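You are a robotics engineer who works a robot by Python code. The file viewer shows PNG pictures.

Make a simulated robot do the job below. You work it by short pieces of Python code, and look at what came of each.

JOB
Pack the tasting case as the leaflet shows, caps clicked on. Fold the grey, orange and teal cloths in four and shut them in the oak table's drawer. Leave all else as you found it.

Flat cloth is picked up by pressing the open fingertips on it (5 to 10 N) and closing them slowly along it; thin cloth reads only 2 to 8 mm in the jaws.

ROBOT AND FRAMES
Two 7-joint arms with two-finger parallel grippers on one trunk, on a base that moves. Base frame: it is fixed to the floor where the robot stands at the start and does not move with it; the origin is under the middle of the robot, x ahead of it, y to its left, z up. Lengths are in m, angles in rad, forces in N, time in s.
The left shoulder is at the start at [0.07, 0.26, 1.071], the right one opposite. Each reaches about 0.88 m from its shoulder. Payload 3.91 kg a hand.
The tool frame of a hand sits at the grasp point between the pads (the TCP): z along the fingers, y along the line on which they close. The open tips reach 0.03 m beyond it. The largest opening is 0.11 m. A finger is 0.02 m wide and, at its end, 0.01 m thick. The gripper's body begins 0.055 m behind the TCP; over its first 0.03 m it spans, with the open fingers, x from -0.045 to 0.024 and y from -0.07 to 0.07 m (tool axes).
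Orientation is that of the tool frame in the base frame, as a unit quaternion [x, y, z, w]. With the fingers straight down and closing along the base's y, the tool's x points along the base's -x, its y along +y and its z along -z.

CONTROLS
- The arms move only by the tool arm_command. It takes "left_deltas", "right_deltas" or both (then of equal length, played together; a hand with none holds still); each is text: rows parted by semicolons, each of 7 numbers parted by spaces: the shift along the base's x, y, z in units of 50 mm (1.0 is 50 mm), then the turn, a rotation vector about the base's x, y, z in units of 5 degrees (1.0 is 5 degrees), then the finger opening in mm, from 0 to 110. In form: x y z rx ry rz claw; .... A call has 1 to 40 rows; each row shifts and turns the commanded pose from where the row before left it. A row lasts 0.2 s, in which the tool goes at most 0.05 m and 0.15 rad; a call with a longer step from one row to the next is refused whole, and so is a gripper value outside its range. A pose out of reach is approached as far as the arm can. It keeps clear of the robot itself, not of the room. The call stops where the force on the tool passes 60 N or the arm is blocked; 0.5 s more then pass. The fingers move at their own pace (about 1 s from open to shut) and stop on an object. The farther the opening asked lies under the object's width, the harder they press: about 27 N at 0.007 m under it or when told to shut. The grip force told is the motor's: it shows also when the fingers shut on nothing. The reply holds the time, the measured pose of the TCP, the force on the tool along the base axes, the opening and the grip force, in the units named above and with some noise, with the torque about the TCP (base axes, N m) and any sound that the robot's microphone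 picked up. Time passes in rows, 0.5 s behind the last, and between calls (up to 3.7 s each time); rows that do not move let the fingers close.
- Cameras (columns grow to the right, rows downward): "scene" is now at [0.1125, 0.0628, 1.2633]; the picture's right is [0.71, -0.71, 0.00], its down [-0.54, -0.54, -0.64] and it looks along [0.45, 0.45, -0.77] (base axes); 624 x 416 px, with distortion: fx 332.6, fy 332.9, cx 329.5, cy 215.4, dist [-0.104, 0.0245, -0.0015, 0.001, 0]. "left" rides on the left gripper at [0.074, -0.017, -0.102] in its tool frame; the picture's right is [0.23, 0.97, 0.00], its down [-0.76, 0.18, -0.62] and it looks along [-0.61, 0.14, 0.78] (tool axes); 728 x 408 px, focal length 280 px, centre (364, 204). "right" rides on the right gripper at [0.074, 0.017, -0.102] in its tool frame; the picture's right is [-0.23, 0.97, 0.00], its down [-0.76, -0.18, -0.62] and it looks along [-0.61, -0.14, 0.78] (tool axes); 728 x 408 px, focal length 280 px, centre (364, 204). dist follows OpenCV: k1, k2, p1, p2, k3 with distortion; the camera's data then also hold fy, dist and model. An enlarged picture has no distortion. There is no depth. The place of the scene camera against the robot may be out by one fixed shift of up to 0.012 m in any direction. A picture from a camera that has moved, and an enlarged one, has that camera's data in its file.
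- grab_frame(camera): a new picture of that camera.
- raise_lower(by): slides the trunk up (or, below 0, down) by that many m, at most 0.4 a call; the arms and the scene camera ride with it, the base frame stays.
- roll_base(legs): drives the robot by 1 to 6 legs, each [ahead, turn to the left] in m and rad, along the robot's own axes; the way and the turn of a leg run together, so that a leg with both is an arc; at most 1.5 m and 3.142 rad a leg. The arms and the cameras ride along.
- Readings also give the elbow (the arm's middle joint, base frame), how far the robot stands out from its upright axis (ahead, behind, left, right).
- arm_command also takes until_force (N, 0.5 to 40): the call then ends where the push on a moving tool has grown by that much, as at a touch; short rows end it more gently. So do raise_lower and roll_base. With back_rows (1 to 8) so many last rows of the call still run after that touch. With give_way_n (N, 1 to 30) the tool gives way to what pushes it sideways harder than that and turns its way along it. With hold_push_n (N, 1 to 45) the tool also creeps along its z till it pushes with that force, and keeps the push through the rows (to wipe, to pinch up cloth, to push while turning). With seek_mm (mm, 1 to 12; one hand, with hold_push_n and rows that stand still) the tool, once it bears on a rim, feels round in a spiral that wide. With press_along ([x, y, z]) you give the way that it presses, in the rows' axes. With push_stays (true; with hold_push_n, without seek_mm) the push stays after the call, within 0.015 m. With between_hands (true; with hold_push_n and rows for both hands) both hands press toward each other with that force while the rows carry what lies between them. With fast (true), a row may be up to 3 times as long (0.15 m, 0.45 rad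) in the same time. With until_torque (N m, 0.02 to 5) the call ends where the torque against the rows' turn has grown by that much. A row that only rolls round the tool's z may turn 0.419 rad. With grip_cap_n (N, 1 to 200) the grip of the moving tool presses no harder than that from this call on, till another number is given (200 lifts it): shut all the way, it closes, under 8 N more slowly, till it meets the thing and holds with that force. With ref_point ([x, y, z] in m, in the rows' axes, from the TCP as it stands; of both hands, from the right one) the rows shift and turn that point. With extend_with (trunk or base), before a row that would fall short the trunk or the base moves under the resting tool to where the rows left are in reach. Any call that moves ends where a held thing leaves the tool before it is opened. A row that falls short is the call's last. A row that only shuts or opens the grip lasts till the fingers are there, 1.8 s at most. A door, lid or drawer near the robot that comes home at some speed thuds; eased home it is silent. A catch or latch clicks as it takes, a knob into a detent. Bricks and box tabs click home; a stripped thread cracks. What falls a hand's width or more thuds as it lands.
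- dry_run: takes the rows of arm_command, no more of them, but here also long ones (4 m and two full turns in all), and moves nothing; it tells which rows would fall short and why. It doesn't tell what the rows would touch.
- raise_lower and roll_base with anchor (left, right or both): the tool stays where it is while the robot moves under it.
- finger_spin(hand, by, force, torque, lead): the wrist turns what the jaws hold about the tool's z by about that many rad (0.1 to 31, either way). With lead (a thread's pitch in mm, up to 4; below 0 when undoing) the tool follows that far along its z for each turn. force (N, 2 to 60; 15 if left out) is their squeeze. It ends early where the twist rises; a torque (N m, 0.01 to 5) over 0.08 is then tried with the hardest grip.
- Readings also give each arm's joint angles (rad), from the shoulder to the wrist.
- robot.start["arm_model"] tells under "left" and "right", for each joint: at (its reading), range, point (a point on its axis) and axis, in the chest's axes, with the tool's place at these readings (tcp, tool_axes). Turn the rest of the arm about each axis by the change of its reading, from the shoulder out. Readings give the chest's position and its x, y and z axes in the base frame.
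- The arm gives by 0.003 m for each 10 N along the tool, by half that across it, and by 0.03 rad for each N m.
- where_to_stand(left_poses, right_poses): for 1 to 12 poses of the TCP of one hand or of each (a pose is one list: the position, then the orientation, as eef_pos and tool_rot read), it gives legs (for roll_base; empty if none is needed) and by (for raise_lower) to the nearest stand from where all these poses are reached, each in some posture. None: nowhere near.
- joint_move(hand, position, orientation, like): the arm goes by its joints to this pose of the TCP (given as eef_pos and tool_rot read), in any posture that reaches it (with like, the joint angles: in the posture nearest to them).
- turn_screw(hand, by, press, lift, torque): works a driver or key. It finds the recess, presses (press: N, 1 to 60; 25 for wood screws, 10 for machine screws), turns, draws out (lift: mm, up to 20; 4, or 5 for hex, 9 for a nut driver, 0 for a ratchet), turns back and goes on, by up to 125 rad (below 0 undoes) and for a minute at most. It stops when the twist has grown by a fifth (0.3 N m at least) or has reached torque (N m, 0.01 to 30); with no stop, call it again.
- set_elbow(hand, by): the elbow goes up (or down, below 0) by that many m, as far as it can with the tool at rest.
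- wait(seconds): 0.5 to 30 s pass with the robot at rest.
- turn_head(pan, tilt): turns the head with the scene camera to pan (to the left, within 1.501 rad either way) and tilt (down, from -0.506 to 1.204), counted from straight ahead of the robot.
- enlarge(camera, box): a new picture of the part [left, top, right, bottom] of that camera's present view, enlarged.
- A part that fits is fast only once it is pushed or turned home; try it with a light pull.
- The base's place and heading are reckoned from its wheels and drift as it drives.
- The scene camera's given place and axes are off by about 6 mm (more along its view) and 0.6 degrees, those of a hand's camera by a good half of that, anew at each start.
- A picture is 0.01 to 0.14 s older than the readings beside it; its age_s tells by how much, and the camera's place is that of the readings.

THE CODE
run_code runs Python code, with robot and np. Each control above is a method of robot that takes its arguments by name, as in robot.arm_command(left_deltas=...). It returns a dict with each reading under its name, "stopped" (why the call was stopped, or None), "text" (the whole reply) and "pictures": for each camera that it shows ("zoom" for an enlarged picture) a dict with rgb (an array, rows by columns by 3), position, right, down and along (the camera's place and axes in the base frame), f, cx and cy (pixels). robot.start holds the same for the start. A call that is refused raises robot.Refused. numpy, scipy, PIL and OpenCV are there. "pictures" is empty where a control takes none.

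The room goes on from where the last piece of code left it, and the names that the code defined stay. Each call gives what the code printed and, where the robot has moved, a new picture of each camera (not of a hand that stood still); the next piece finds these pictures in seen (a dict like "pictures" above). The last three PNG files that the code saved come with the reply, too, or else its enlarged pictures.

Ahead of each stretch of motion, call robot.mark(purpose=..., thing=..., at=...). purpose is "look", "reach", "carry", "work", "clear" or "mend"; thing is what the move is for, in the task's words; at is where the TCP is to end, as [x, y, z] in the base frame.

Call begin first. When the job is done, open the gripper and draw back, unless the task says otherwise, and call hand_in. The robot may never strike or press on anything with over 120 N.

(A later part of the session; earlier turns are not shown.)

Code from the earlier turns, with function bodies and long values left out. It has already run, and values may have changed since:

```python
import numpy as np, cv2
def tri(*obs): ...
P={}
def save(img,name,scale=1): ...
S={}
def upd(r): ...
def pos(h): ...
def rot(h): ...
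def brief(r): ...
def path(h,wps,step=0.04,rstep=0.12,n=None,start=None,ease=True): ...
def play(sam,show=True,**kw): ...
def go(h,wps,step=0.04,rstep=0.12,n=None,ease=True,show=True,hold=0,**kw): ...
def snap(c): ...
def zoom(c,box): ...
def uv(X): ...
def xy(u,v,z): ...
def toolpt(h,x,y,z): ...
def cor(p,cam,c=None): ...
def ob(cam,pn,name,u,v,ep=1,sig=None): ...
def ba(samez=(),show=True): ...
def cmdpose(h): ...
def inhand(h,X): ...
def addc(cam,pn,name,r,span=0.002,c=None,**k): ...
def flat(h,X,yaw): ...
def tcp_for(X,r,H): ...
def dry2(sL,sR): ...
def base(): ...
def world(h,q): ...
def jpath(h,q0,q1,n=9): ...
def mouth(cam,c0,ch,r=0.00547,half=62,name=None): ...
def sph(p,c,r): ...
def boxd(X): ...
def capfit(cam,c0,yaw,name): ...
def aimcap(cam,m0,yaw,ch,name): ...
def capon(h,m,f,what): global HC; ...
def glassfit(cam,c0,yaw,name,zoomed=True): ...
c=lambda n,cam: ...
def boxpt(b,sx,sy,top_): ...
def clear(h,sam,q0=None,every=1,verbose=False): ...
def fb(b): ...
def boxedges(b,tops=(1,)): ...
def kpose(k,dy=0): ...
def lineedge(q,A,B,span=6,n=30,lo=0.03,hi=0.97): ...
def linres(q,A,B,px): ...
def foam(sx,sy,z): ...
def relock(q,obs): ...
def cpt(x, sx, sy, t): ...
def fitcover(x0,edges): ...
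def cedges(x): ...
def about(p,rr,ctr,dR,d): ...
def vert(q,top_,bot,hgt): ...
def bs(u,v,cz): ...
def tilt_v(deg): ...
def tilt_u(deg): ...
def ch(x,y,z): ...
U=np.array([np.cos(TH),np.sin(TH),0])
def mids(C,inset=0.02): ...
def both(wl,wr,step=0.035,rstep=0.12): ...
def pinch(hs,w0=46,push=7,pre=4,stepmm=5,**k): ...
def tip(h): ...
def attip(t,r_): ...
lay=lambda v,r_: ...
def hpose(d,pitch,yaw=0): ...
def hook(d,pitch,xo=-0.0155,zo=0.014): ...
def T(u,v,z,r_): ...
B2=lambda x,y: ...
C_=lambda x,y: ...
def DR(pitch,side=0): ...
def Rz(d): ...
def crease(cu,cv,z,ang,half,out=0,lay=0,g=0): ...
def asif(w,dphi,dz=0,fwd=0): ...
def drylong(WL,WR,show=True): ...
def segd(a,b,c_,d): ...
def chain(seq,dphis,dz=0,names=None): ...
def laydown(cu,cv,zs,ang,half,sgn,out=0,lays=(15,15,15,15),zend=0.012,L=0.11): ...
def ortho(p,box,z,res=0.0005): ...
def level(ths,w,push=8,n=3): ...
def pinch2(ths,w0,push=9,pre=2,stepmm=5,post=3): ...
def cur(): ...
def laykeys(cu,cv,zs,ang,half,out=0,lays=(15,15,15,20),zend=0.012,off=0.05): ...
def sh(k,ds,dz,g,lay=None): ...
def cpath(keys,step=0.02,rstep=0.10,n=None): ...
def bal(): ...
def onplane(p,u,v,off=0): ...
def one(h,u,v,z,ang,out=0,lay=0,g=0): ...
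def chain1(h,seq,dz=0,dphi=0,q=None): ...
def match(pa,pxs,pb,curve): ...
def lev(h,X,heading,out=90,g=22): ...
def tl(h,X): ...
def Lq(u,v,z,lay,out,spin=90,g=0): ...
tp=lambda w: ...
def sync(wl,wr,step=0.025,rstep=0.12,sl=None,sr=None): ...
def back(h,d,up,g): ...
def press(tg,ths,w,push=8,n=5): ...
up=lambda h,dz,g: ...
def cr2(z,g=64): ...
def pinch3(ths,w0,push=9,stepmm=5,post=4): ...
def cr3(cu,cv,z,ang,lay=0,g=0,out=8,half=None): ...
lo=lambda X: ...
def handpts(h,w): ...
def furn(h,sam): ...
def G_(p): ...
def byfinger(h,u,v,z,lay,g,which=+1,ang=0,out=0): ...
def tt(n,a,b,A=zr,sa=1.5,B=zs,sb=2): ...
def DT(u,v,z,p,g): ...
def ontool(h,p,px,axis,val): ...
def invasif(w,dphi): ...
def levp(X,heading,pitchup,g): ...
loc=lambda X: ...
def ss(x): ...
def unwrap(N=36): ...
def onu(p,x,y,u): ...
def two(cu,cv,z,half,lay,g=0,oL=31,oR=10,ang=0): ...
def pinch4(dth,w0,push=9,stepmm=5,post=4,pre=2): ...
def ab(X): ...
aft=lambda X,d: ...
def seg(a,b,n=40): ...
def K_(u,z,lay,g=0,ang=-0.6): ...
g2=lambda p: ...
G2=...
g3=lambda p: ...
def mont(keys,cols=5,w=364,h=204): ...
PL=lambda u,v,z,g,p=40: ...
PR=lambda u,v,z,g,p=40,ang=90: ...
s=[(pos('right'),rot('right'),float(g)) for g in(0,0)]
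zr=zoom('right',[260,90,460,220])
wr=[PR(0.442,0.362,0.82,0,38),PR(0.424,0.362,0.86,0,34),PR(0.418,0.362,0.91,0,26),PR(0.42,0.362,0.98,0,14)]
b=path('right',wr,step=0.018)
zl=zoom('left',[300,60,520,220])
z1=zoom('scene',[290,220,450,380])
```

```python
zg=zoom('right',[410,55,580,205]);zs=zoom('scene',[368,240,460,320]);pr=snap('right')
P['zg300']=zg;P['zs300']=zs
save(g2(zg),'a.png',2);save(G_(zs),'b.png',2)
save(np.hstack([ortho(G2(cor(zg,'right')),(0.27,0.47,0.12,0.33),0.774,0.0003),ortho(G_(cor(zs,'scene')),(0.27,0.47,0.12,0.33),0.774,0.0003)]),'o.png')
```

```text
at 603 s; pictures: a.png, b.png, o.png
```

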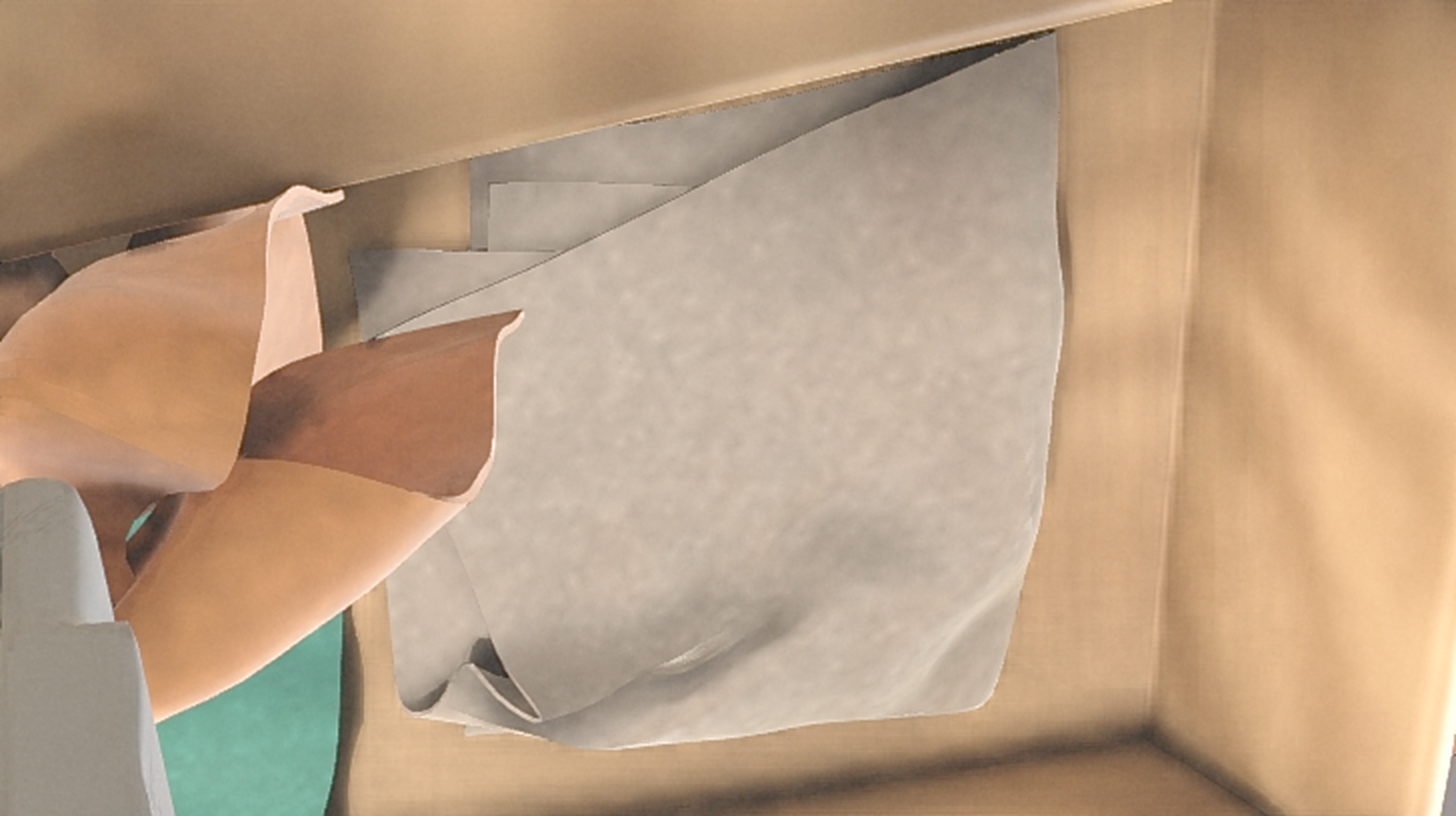

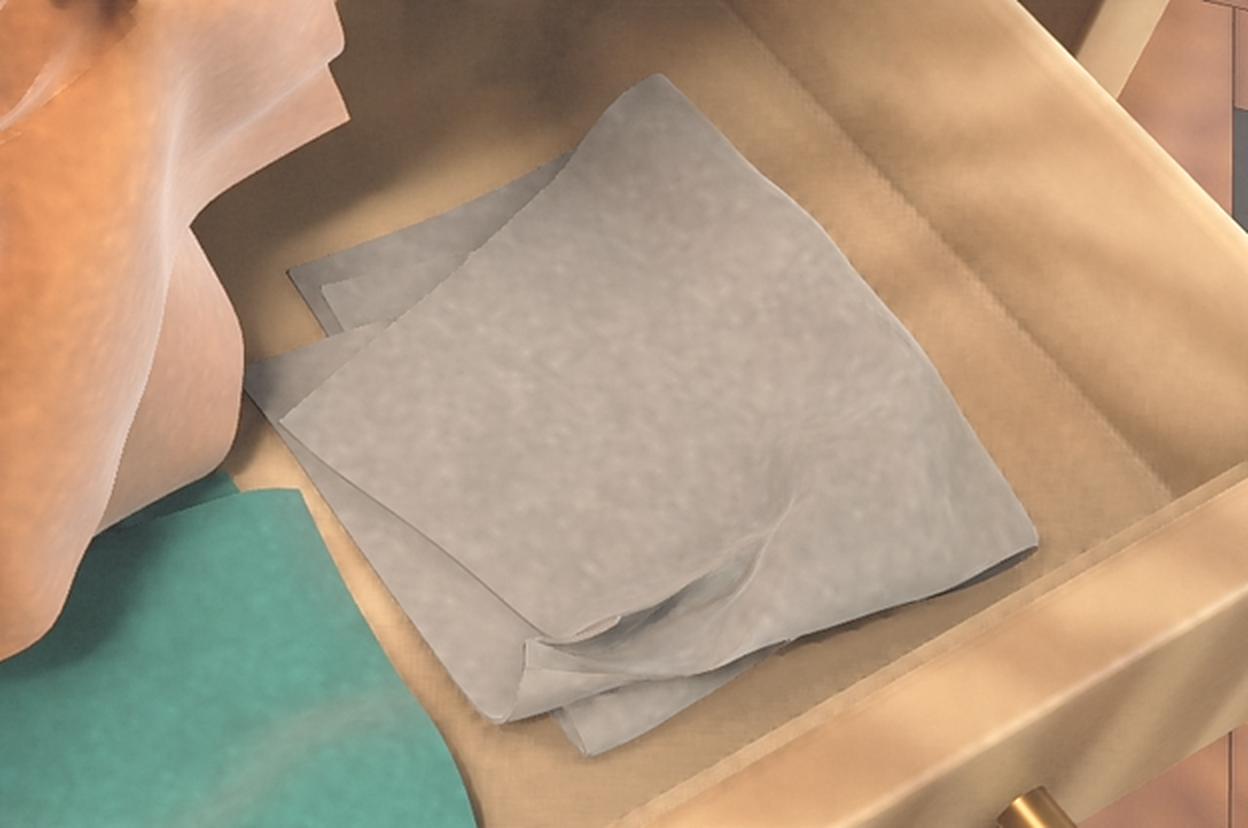

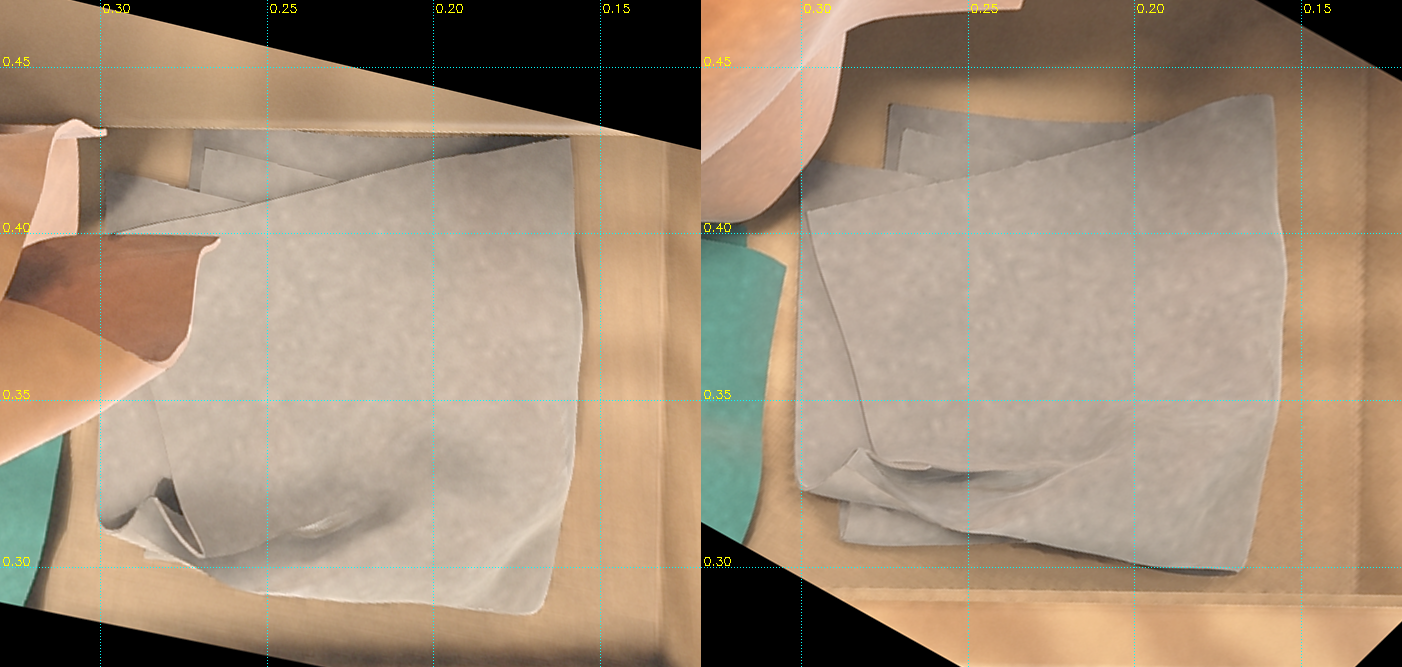

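```python
x,y,hh=S['robot x, y, heading'];B=np.array([x,y,0])
def pre(w,d=-37.5): return (Rz(d).apply(w[0]-B)+B,Rz(d)*w[1],w[2])
Rt=one('right',0.555,0.69,1.17,-38,0,0,0);Lt=lev('left',xy(0.49,0.86,1.07),-65,80,24)
Rp,Lp=pre(Rt),pre(Lt);print(uv(tp(Rp)),uv(tp(Lp)))
wr=[PR(0.418,0.358,1.06,0,4,75),one('right',0.425,0.35,1.13,25,0,0,0),one('right',0.44,0.345,1.16,-25,0,0,0),Rp]
wl=[one('left',0.40,0.51,0.985,-3,18,0,22),one('left',0.45,0.52,1.03,-6,38,0,24),one('left',0.485,0.525,1.06,-9,60,0,24),Lp]
a,b=sync(wl,wr,step=0.025,rstep=0.125);print(len(a))
furn('left',a);furn('right',b);clear('left',a,every=3);clear('right',b,every=3)
print(min(np.linalg.norm(handpts('left',x)[:,None]-handpts('right',y)[None],axis=2).min() for x,y in zip(a,b)))
chain(list(zip(a,b))[::4]+[(a[-1],b[-1])],[0]*30)
ok=dry2(a,b)
```

```text
[0.4635 0.3525 1.17  ] [0.5155 0.527  1.07  ]
27
left {'table': (0.071, 0), 'panel': (0.123, 0), 'fwall': (0.131, 0), 'lwall': (0.106, 0), 'rwall': (0.375, 0), 'cab': (0.091, 26)}
right {'table': (0.093, 0), 'panel': (0.187, 0), 'fwall': (0.191, 0), 'lwall': (0.174, 0), 'rwall': (0.26, 0), 'cab': (0.228, 0)}
left least shelf clearance (np.float64(0.168), 'fore', 0)
right least shelf clearance (np.float64(0.126), 'cam', 3)
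0.046753372917517605
0 L err 0.00 m 0.16 [ 1.78  0.29 -1.88  2.35 -1.15 -0.23  2.62] | R err 0.00 m 0.34 [ 1.86  0.09 -1.88  1.81 -1.13  0.02 -0.43] | arms 0.181
1 L err 0.00 m 0.09 [ 1.82  0.51 -1.83  2.42 -1.08 -0.24  2.43] | R err 0.00 m 0.18 [ 2.01  0.03 -1.83  1.63 -1.28  0.36 -0.19] | arms 0.228
2 L err 0.00 m 0.06 [ 1.78  0.75 -1.78  2.45 -0.96 -0.28  2.17] | R err 0.00 m 0.12 [ 2.07  0.01 -1.81  1.53 -1.35  0.48  0.19] | arms 0.276
3 L err 0.00 m 0.08 [ 1.69  0.97 -1.72  2.44 -0.78 -0.26  1.87] | R err 0.00 m 0.07 [ 2.11 -0.02 -1.82  1.43 -1.4   0.57  0.57] | arms 0.321
4 L err 0.00 m 0.13 [ 1.55  1.14 -1.68  2.39 -0.52 -0.18  1.57] | R err 0.00 m 0.04 [ 2.14 -0.05 -1.83  1.35 -1.43  0.61  0.98] | arms 0.360
5 L err 0.00 m 0.21 [ 1.41  1.23 -1.68  2.31 -0.26 -0.02  1.35] | R err 0.00 m 0.02 [ 2.15 -0.09 -1.85  1.26 -1.45  0.65  1.39] | arms 0.389
6 L err 0.00 m 0.31 [ 1.28  1.26 -1.68  2.2  -0.03  0.16  1.22] | R err 0.00 m 0.00 [ 2.15 -0.14 -1.88  1.16 -1.47  0.68  1.8 ] | arms 0.412
7 L err 0.00 m 0.34 [ 1.24  1.26 -1.67  2.17  0.03  0.22  1.2 ] | R err 0.00 m 0.03 [ 2.17 -0.16 -1.92  1.14 -1.43  0.72  1.94] | arms 0.418
every row is in reach
at 603 s; pictures: scene
```

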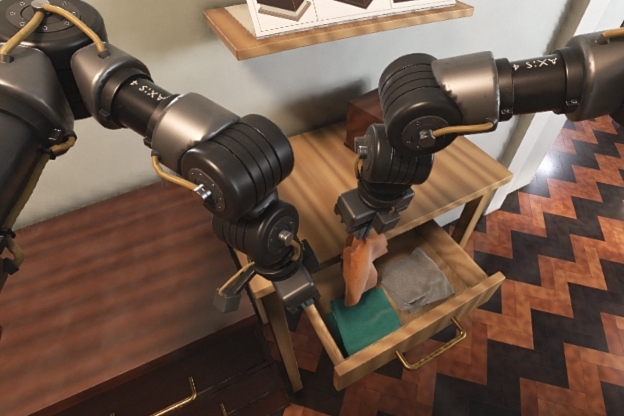

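```python
robot.mark(purpose='mend',thing='orange cloth',at=list(Rt[0]))
r=play({'left':a,'right':b})
z1=zoom('scene',[300,110,480,300]);save(G_(z1),'z1.png',1.5)
```

```text
t=609.9 stopped=None
 left: p=[0.4181, 0.6381, 1.0752] z=[-0.039 -0.984 -0.175] y=[ 0.999 -0.04   0.   ] F=[-0.2, -0.5, -0.3] T=[0.05, -0.06, 0.0] w=0.0248 g=0.1 elb=[0.35, 1.113, 1.197]
 right: p=[0.3956, 0.4265, 1.201] z=[-0.005  0.003 -1.   ] y=[-0.42   0.908  0.005] F=[-0.4, 0.2, -1.1] T=[-0.03, -0.06, 0.0] w=0.0022 g=9.1 elb=[0.155, 0.338, 1.47]
  | left joints allow a turn about the tool's z of: [4.189, -1.745]
  | right joints allow a turn about the tool's z of: [1.047, -5.585]
at 611 s; pictures: scene, right, left, z1.png
```

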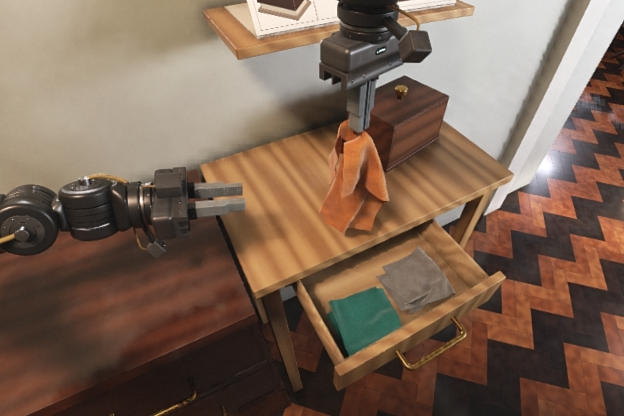

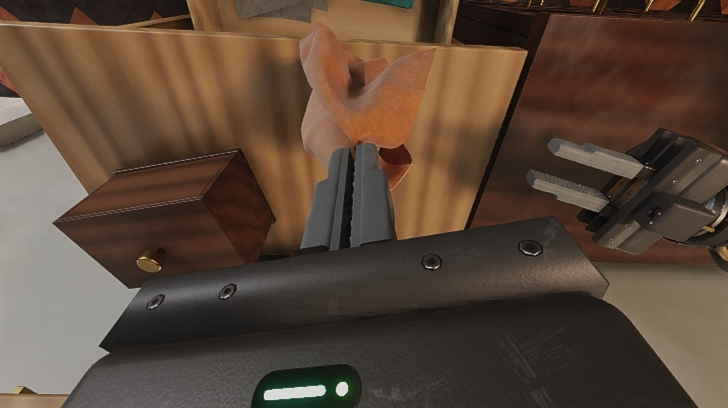

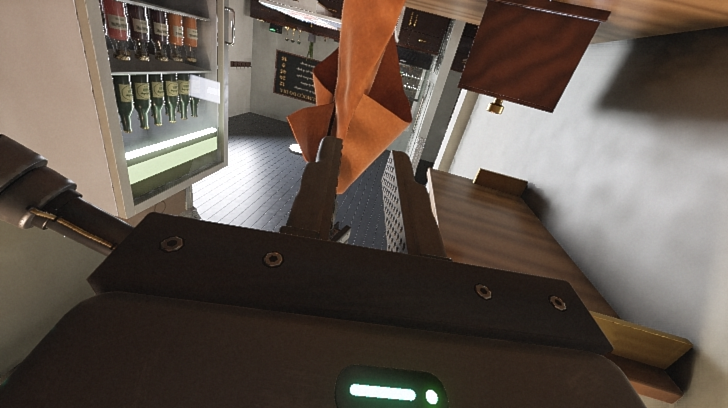

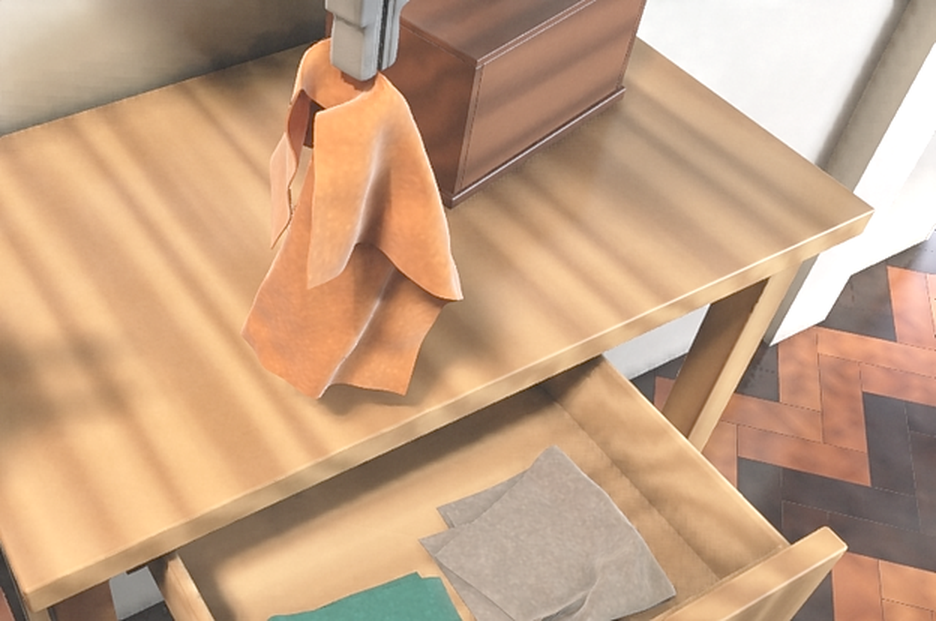

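```python
robot.mark(purpose='mend',thing='orange cloth',at=list(Rt[0]))
r=upd(robot.roll_base(legs=[[0,0.655]]));brief(r);print(S['robot x, y, heading'],uv(tip('left')),uv(tip('right')))
zs=zoom('scene',[300,110,420,260]);zr=zoom('right',[280,10,460,200]);zl=zoom('left',[270,0,450,210])
save(G_(zs),'a.png',2);save(G_(zr),'b.png',2);save(G_(zl),'c.png',2)
```

```text
t=613.8 stopped=None
 left: p=[0.3191, 0.9584, 1.0752] z=[ 0.572 -0.802 -0.175] y=[0.814 0.58  0.   ] F=[0.1, -0.6, -0.1] T=[0.09, 0.0, 0.02] w=0.0248 g=0.1 elb=[-0.027, 1.293, 1.197]
 right: p=[0.4306, 0.777, 1.2004] z=[-0.007  0.    -1.   ] y=[-0.887  0.461  0.007] F=[-0.4, -0.2, -0.9] T=[0.02, -0.05, -0.02] w=0.0022 g=8.8 elb=[0.295, 0.56, 1.469]
[-0.103, 0.6502, 0.21] [0.4919 0.8626 1.07  ] [0.5576 0.6914 1.1704]
at 616 s; pictures: scene, right, left, a.png, b.png, c.png
```

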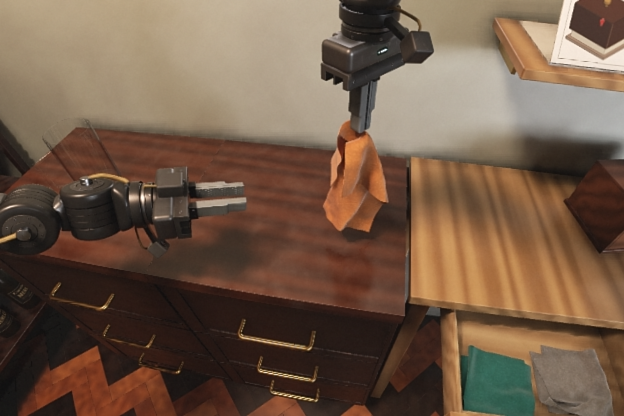

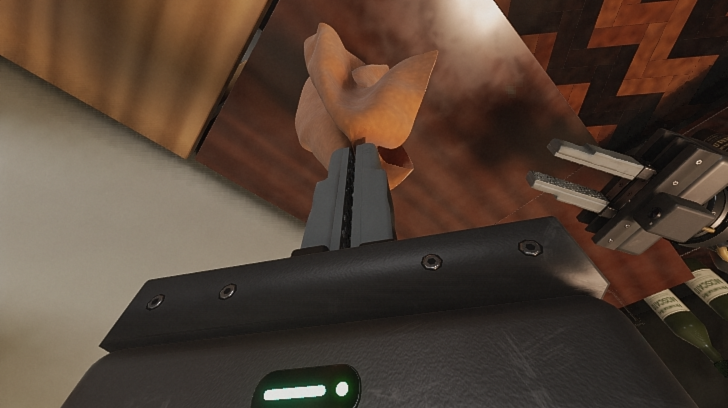

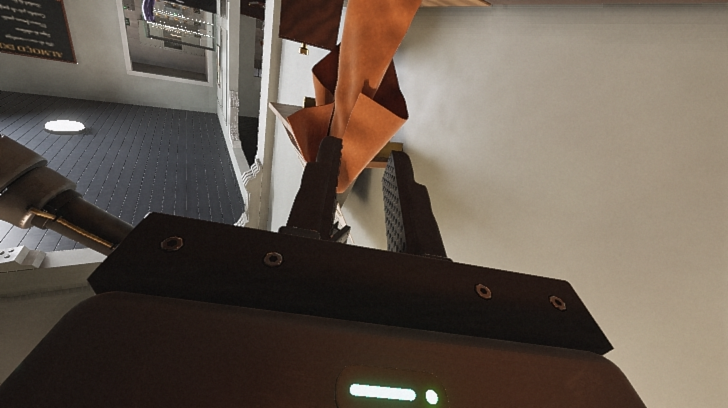

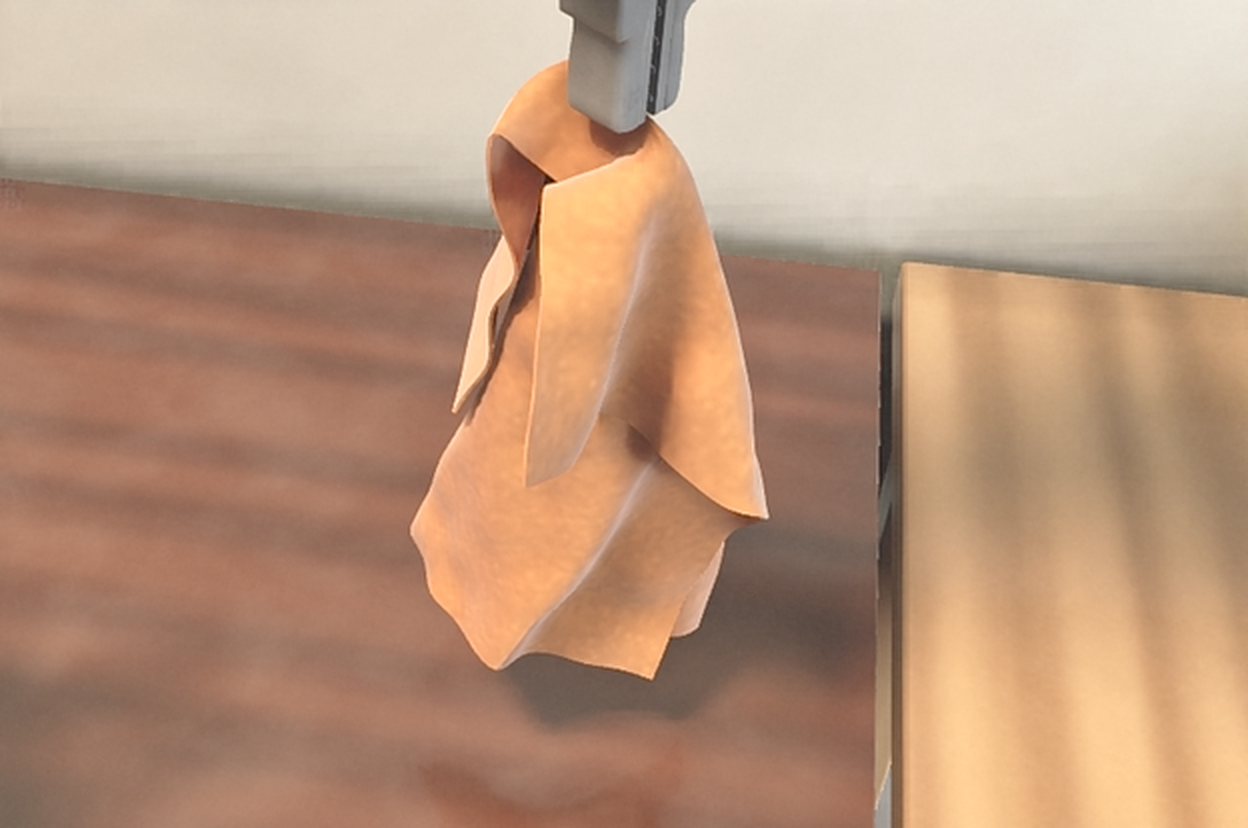

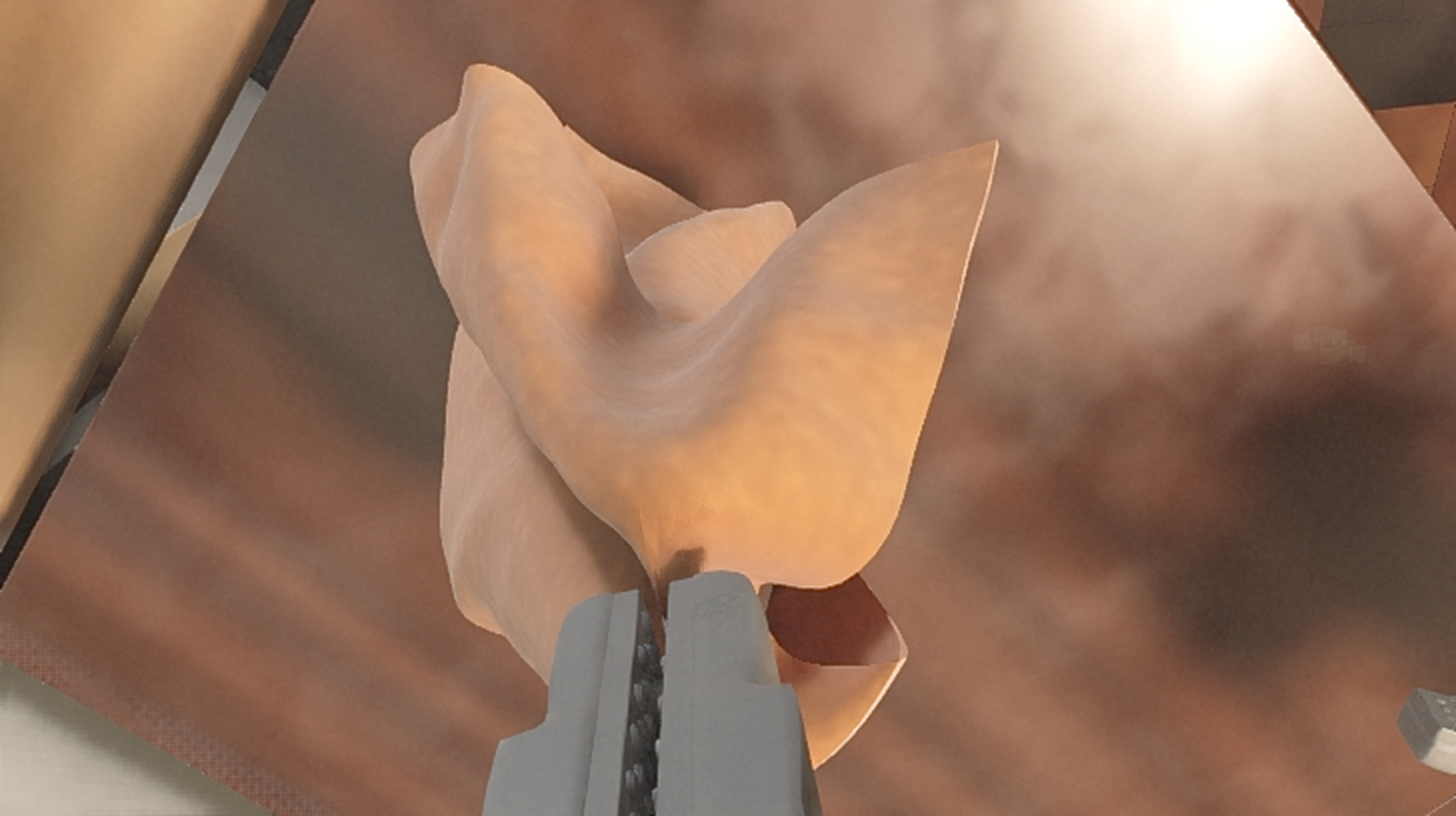

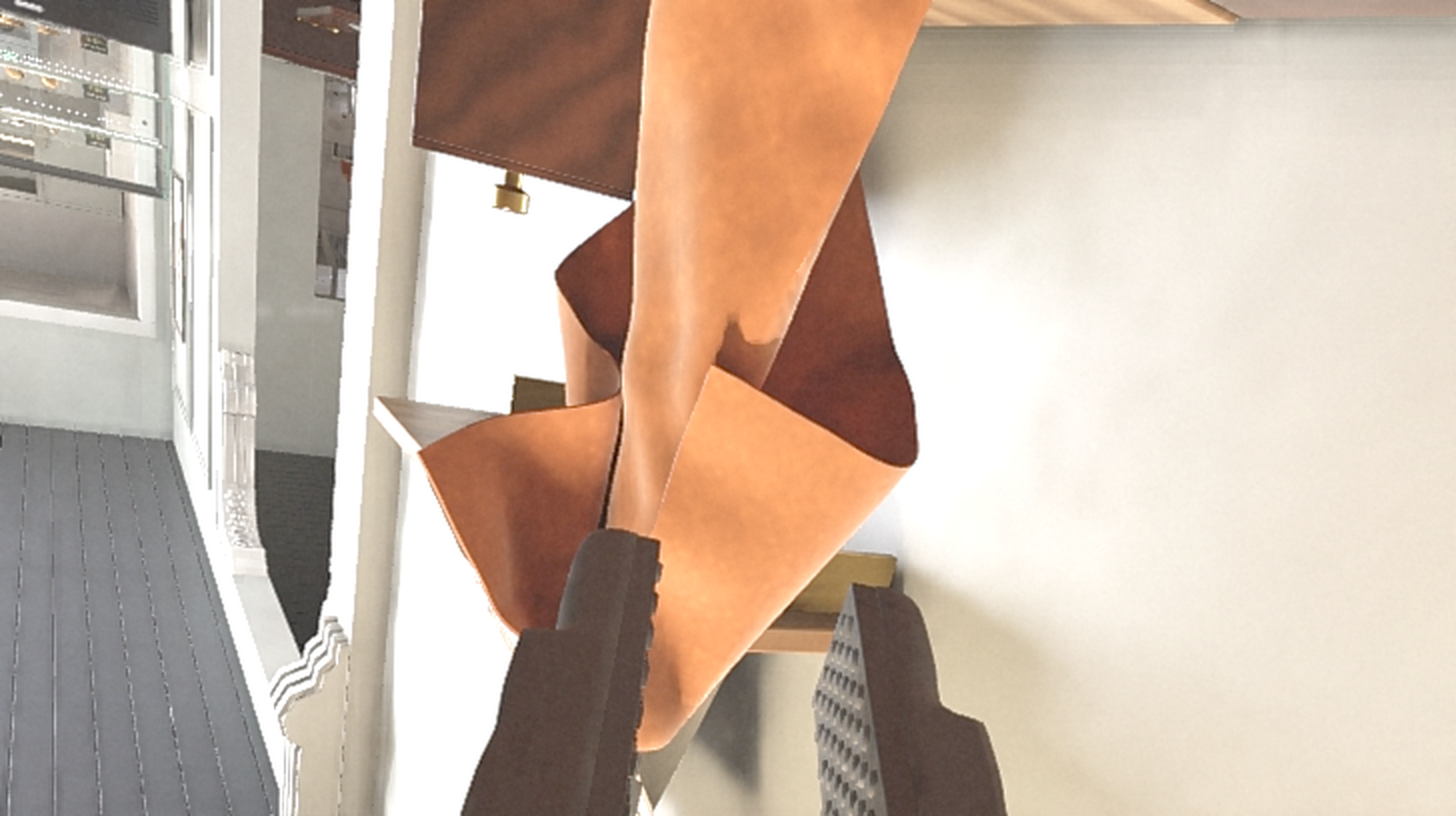

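```python
cs,cr_,cl=cor(zs,'scene'),cor(zr,'right'),cor(zl,'left')
h2=lambda q:(q[0]/2,q[1]/2)
X,e=tri((cs,*h2((526,487))),(cr_,*h2((997,141))),(cl,*h2((419,452))));XT=X;print('T',uv(X).round(4),e)
X,e=tri((cs,*h2((455,413))),(cl,*h2((712,367))));XB=X;print('B',uv(X).round(4),e)
def match2(pa,pxs,pb,curve):
    cv_=np.array(curve,float)/2;t=np.linspace(0,len(cv_)-1,200);cc=np.c_[np.interp(t,range(len(cv_)),cv_[:,0]),np.interp(t,range(len(cv_)),cv_[:,1])]
    o=[]
    for px in pxs:
        best=min(((tri((pa,*h2(px)),(pb,*q)),q) for q in cc),key=lambda x:x[0][1][0]);o.append(best[0][0]);print(px,'->',(best[1]*2).round(0),uv(best[0][0]).round(4),best[0][1])
    return np.array(o)
E1=match2(cr_,[(985,200),(960,290),(925,420),(890,530)],cl,[(419,452),(445,510),(470,565),(495,610),(520,635)])
E2=match2(cr_,[(930,160),(860,184),(795,232)],cl,[(419,452),(460,430),(500,416),(560,406),(615,397)])
for n,a_,b_ in(('low1',(654,680),(565,125)),('low2',(498,669),(782,202)),('side',(768,518),(478,65))):
    X,e=tri((cs,*h2(a_)),(cr_,*h2(b_)));print(n,uv(X).round(4),e)
```

```text
T [0.4876 0.705  1.0908] [0.0022, 0.0029, 0.0018]
B [0.5473 0.7353 1.0567] [0.0014, 0.0014]
(985, 200) -> [450. 521.] [0.4963 0.7024 1.1095] [0.0, 0.0]
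(960, 290) -> [480. 584.] [0.506  0.7035 1.1258] [0.0, 0.0]
(925, 420) -> [520. 635.] [0.5187 0.7073 1.1394] [0.0008, 0.0008]
(890, 530) -> [520. 635.] [0.5254 0.7087 1.1432] [0.0083, 0.0083]
(930, 160) -> [462. 429.] [0.4981 0.6978 1.0864] [0.0, 0.0]
(860, 184) -> [494. 418.] [0.5079 0.6921 1.0836] [0.0, 0.0]
(795, 232) -> [537. 410.] [0.5202 0.6893 1.0805] [0.0, 0.0]
low1 [0.5584 0.6577 0.9259] [0.0062, 0.0062]
low2 [0.5328 0.712  0.952 ] [0.0064, 0.0064]
side [0.5425 0.634  1.0324] [0.0019, 0.0019]
at 616 s; pictures: none, as the robot has not moved
```

```python
tr=tip('right');Q=Rz(-20);sh_=np.array([0,0,0.0])+0.01*U
Rg=attip(tr+sh_,Q*rot('right'))+(0,)
XT2=Q.apply(XT-tr)+tr+sh_;print(uv(XT2))
hdv=lambda h:Rz(h).apply(U)
Lg=lev('left',XT2-0.022*hdv(-52)+[0,0,0.006],-52,92,26)
a,b=sync([Lg],[Rg],step=0.016,rstep=0.08);print(len(a))
furn('left',a);chain(list(zip(a,b))[::3]+[(a[-1],b[-1]),(lev('left',XT2+0.024*hdv(-52)+[0,0,0.006],-52,92,26),Rg)],[0]*30)
if dry2(a,b):
    robot.mark(purpose='reach',thing='orange cloth',at=list(Lg[0]))
    play({'left':a,'right':b})
    zs=zoom('scene',[280,110,400,250]);zr=zoom('right',[330,0,530,190]);zl=zoom('left',[290,60,440,200])
    save(G_(zs),'a.png',1.5);save(G_(zr),'b.png',1.5);save(G_(zl),'c.png',1.5)
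```

```text
[0.5065 0.7281 1.0908]
10
left {'table': (0.243, 9), 'panel': (0.355, 9), 'fwall': (0.375, 9), 'lwall': (0.342, 9), 'rwall': (0.645, 9), 'cab': (0.09, 9)}
0 L err 0.00 m 0.32 [ 1.19  1.25 -1.61  2.19  0.03  0.18  1.2 ] | R err 0.00 m 0.23 [ 2.25 -0.16 -2.07  1.21 -1.24  0.84  2.05] | arms 0.415
1 L err 0.00 m 0.24 [ 1.11  1.16 -1.6   2.27  0.16 -0.03  1.14] | R err 0.00 m 0.22 [ 2.24 -0.17 -2.08  1.19 -1.25  0.85  2.16] | arms 0.389
2 L err 0.00 m 0.18 [ 1.02  1.03 -1.58  2.33  0.29 -0.23  1.02] | R err 0.00 m 0.21 [ 2.24 -0.18 -2.08  1.17 -1.26  0.85  2.26] | arms 0.367
3 L err 0.00 m 0.16 [ 0.95  0.92 -1.55  2.36  0.39 -0.35  0.9 ] | R err 0.00 m 0.21 [ 2.23 -0.18 -2.09  1.15 -1.26  0.86  2.33] | arms 0.354
4 L err 0.00 m 0.16 [ 0.95  0.92 -1.55  2.36  0.38 -0.35  0.9 ] | R err 0.00 m 0.22 [ 2.24 -0.18 -2.1   1.16 -1.24  0.86  2.34] | arms 0.354
5 L err 0.00 m 0.25 [ 0.98  0.79 -1.53  2.26  0.35 -0.4   0.93] | R err 0.00 m 0.22 [ 2.24 -0.18 -2.11  1.17 -1.23  0.87  2.35] | arms 0.322
every row is in reach
t=620.3 stopped=None
 left: p=[0.3348, 0.8398, 1.0957] z=[ 0.742 -0.669  0.038] y=[0.669 0.743 0.004] F=[0.2, -0.5, -0.2] T=[0.07, -0.03, 0.01] w=0.0248 g=0.1 elb=[0.057, 1.241, 1.104]
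 right: p=[0.4396, 0.7795, 1.2003] z=[-0.008 -0.001 -1.   ] y=[-0.676  0.737  0.005] F=[-0.2, -0.1, -0.7] T=[0.02, -0.03, 0.0] w=0.0022 g=9.6 elb=[0.292, 0.567, 1.469]
  | left joints allow a turn about the tool's z of: [3.84, -2.094]
  | right joints allow a turn about the tool's z of: [0.698, -5.76]
at 621 s; pictures: scene, right, left, a.png, b.png, c.png
```

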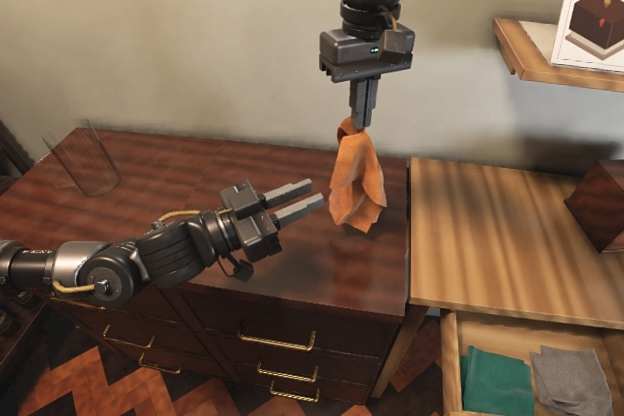

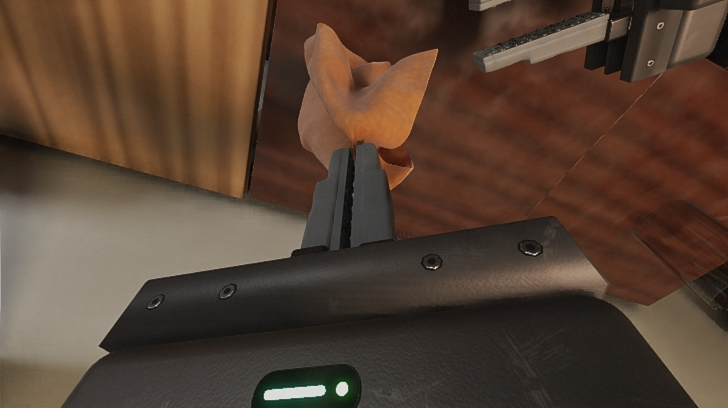

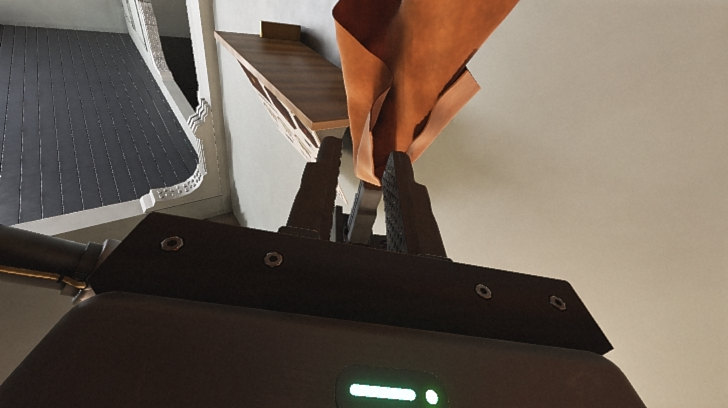

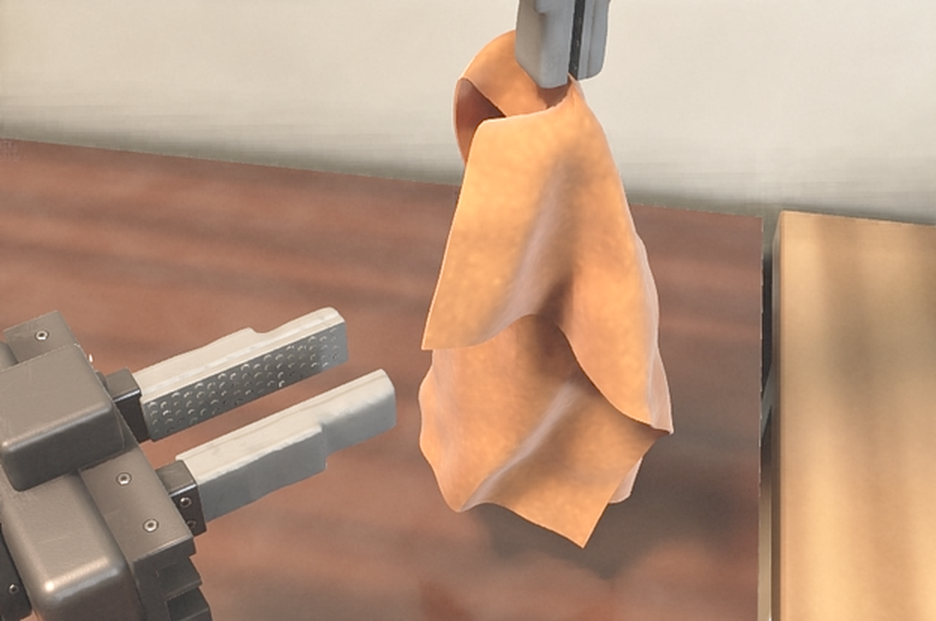

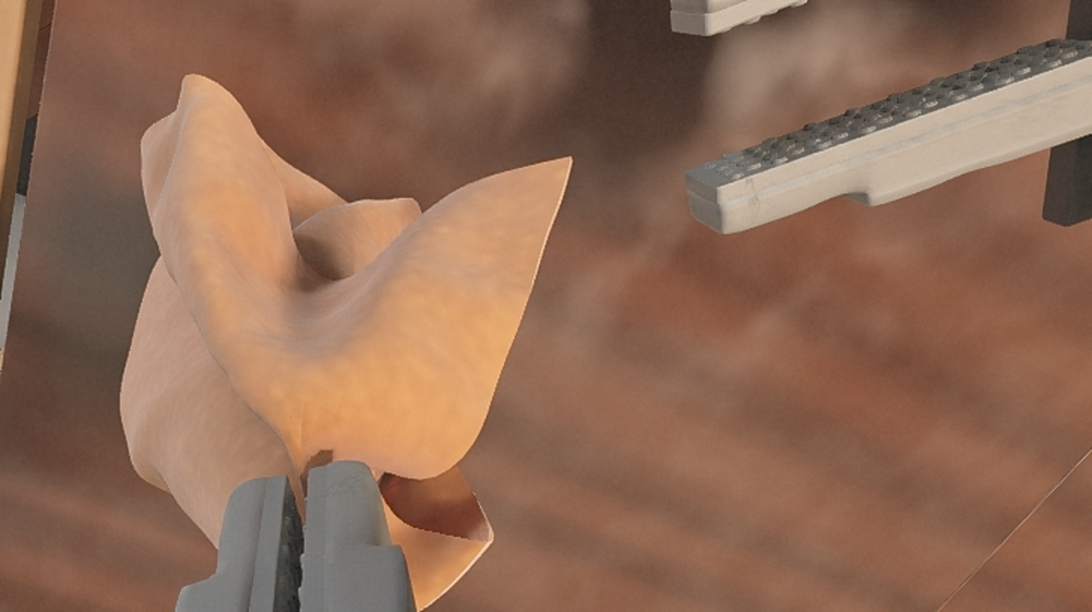

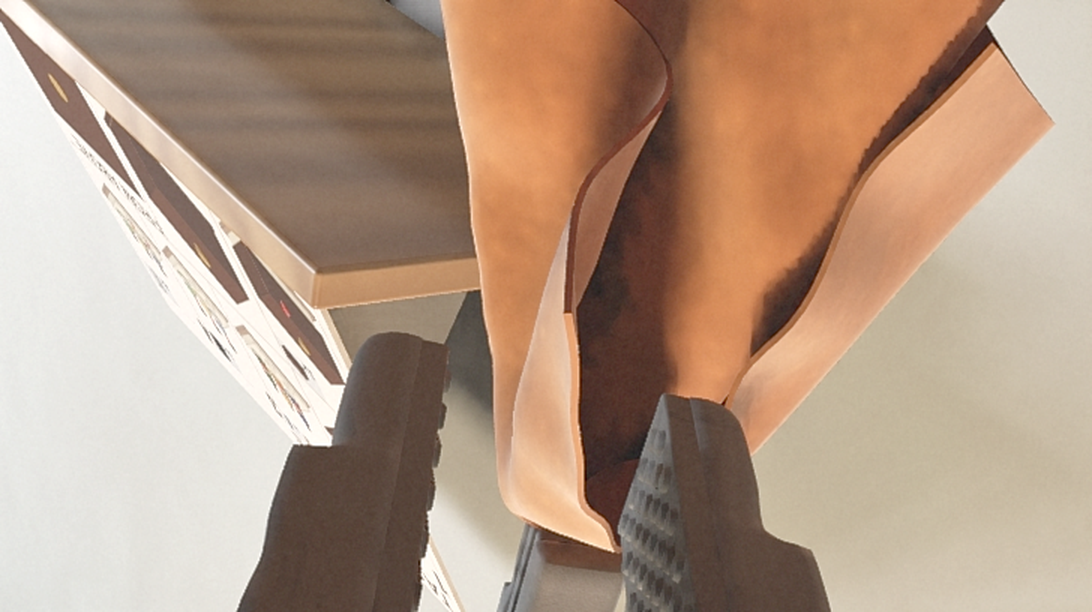

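```python
cs,cr_,cl=cor(zs,'scene'),cor(zr,'right'),cor(zl,'left')
h15=lambda q:(q[0]/1.5,q[1]/1.5)
X,e=tri((cs,*h15((421,349))),(cr_,*h15((571,157))),(cl,*h15((569,314))));print('T',uv(X).round(4),e,tl('left',X))
d=tl('left',X)
Lg=(pos('left')+rot('left').apply([d[0]+(-0.005),d[1]+0.001,d[2]+0.025]),rot('left'),22)
print(uv(tp(Lg)))
robot.mark(purpose='reach',thing='orange cloth',at=list(Lg[0]))
s=path('left',[Lg],step=0.012);s+=[(Lg[0],Lg[1],0)]*2
play({'left':s})
zs=zoom('scene',[280,110,400,250]);zl=zoom('left',[290,60,440,200])
save(G_(zs),'a.png',1.5);save(G_(zl),'c.png',1.5)
```

```text
T [0.5083 0.7299 1.0896] [0.0014, 0.0007, 0.0013] [0.008  0.0022 0.0221]
[0.5243 0.711  1.0956]
t=623.1 stopped=None
 left: p=[0.3725, 0.8103, 1.0947] z=[ 0.741 -0.67   0.038] y=[0.67  0.742 0.003] F=[0.0, -0.7, -0.3] T=[0.06, -0.04, 0.06] w=0.0019 g=26.7 elb=[0.1, 1.215, 1.098]
 right: p=[0.4399, 0.7793, 1.2004] z=[-0.008 -0.001 -1.   ] y=[-0.678  0.735  0.005] F=[-0.3, -0.1, -0.4] T=[0.01, -0.04, 0.0] w=0.0022 g=9.4 elb=[0.291, 0.568, 1.469]
  | left joints allow a turn about the tool's z of: [3.84, -1.92]
at 623 s; pictures: scene, left, a.png, c.png
```

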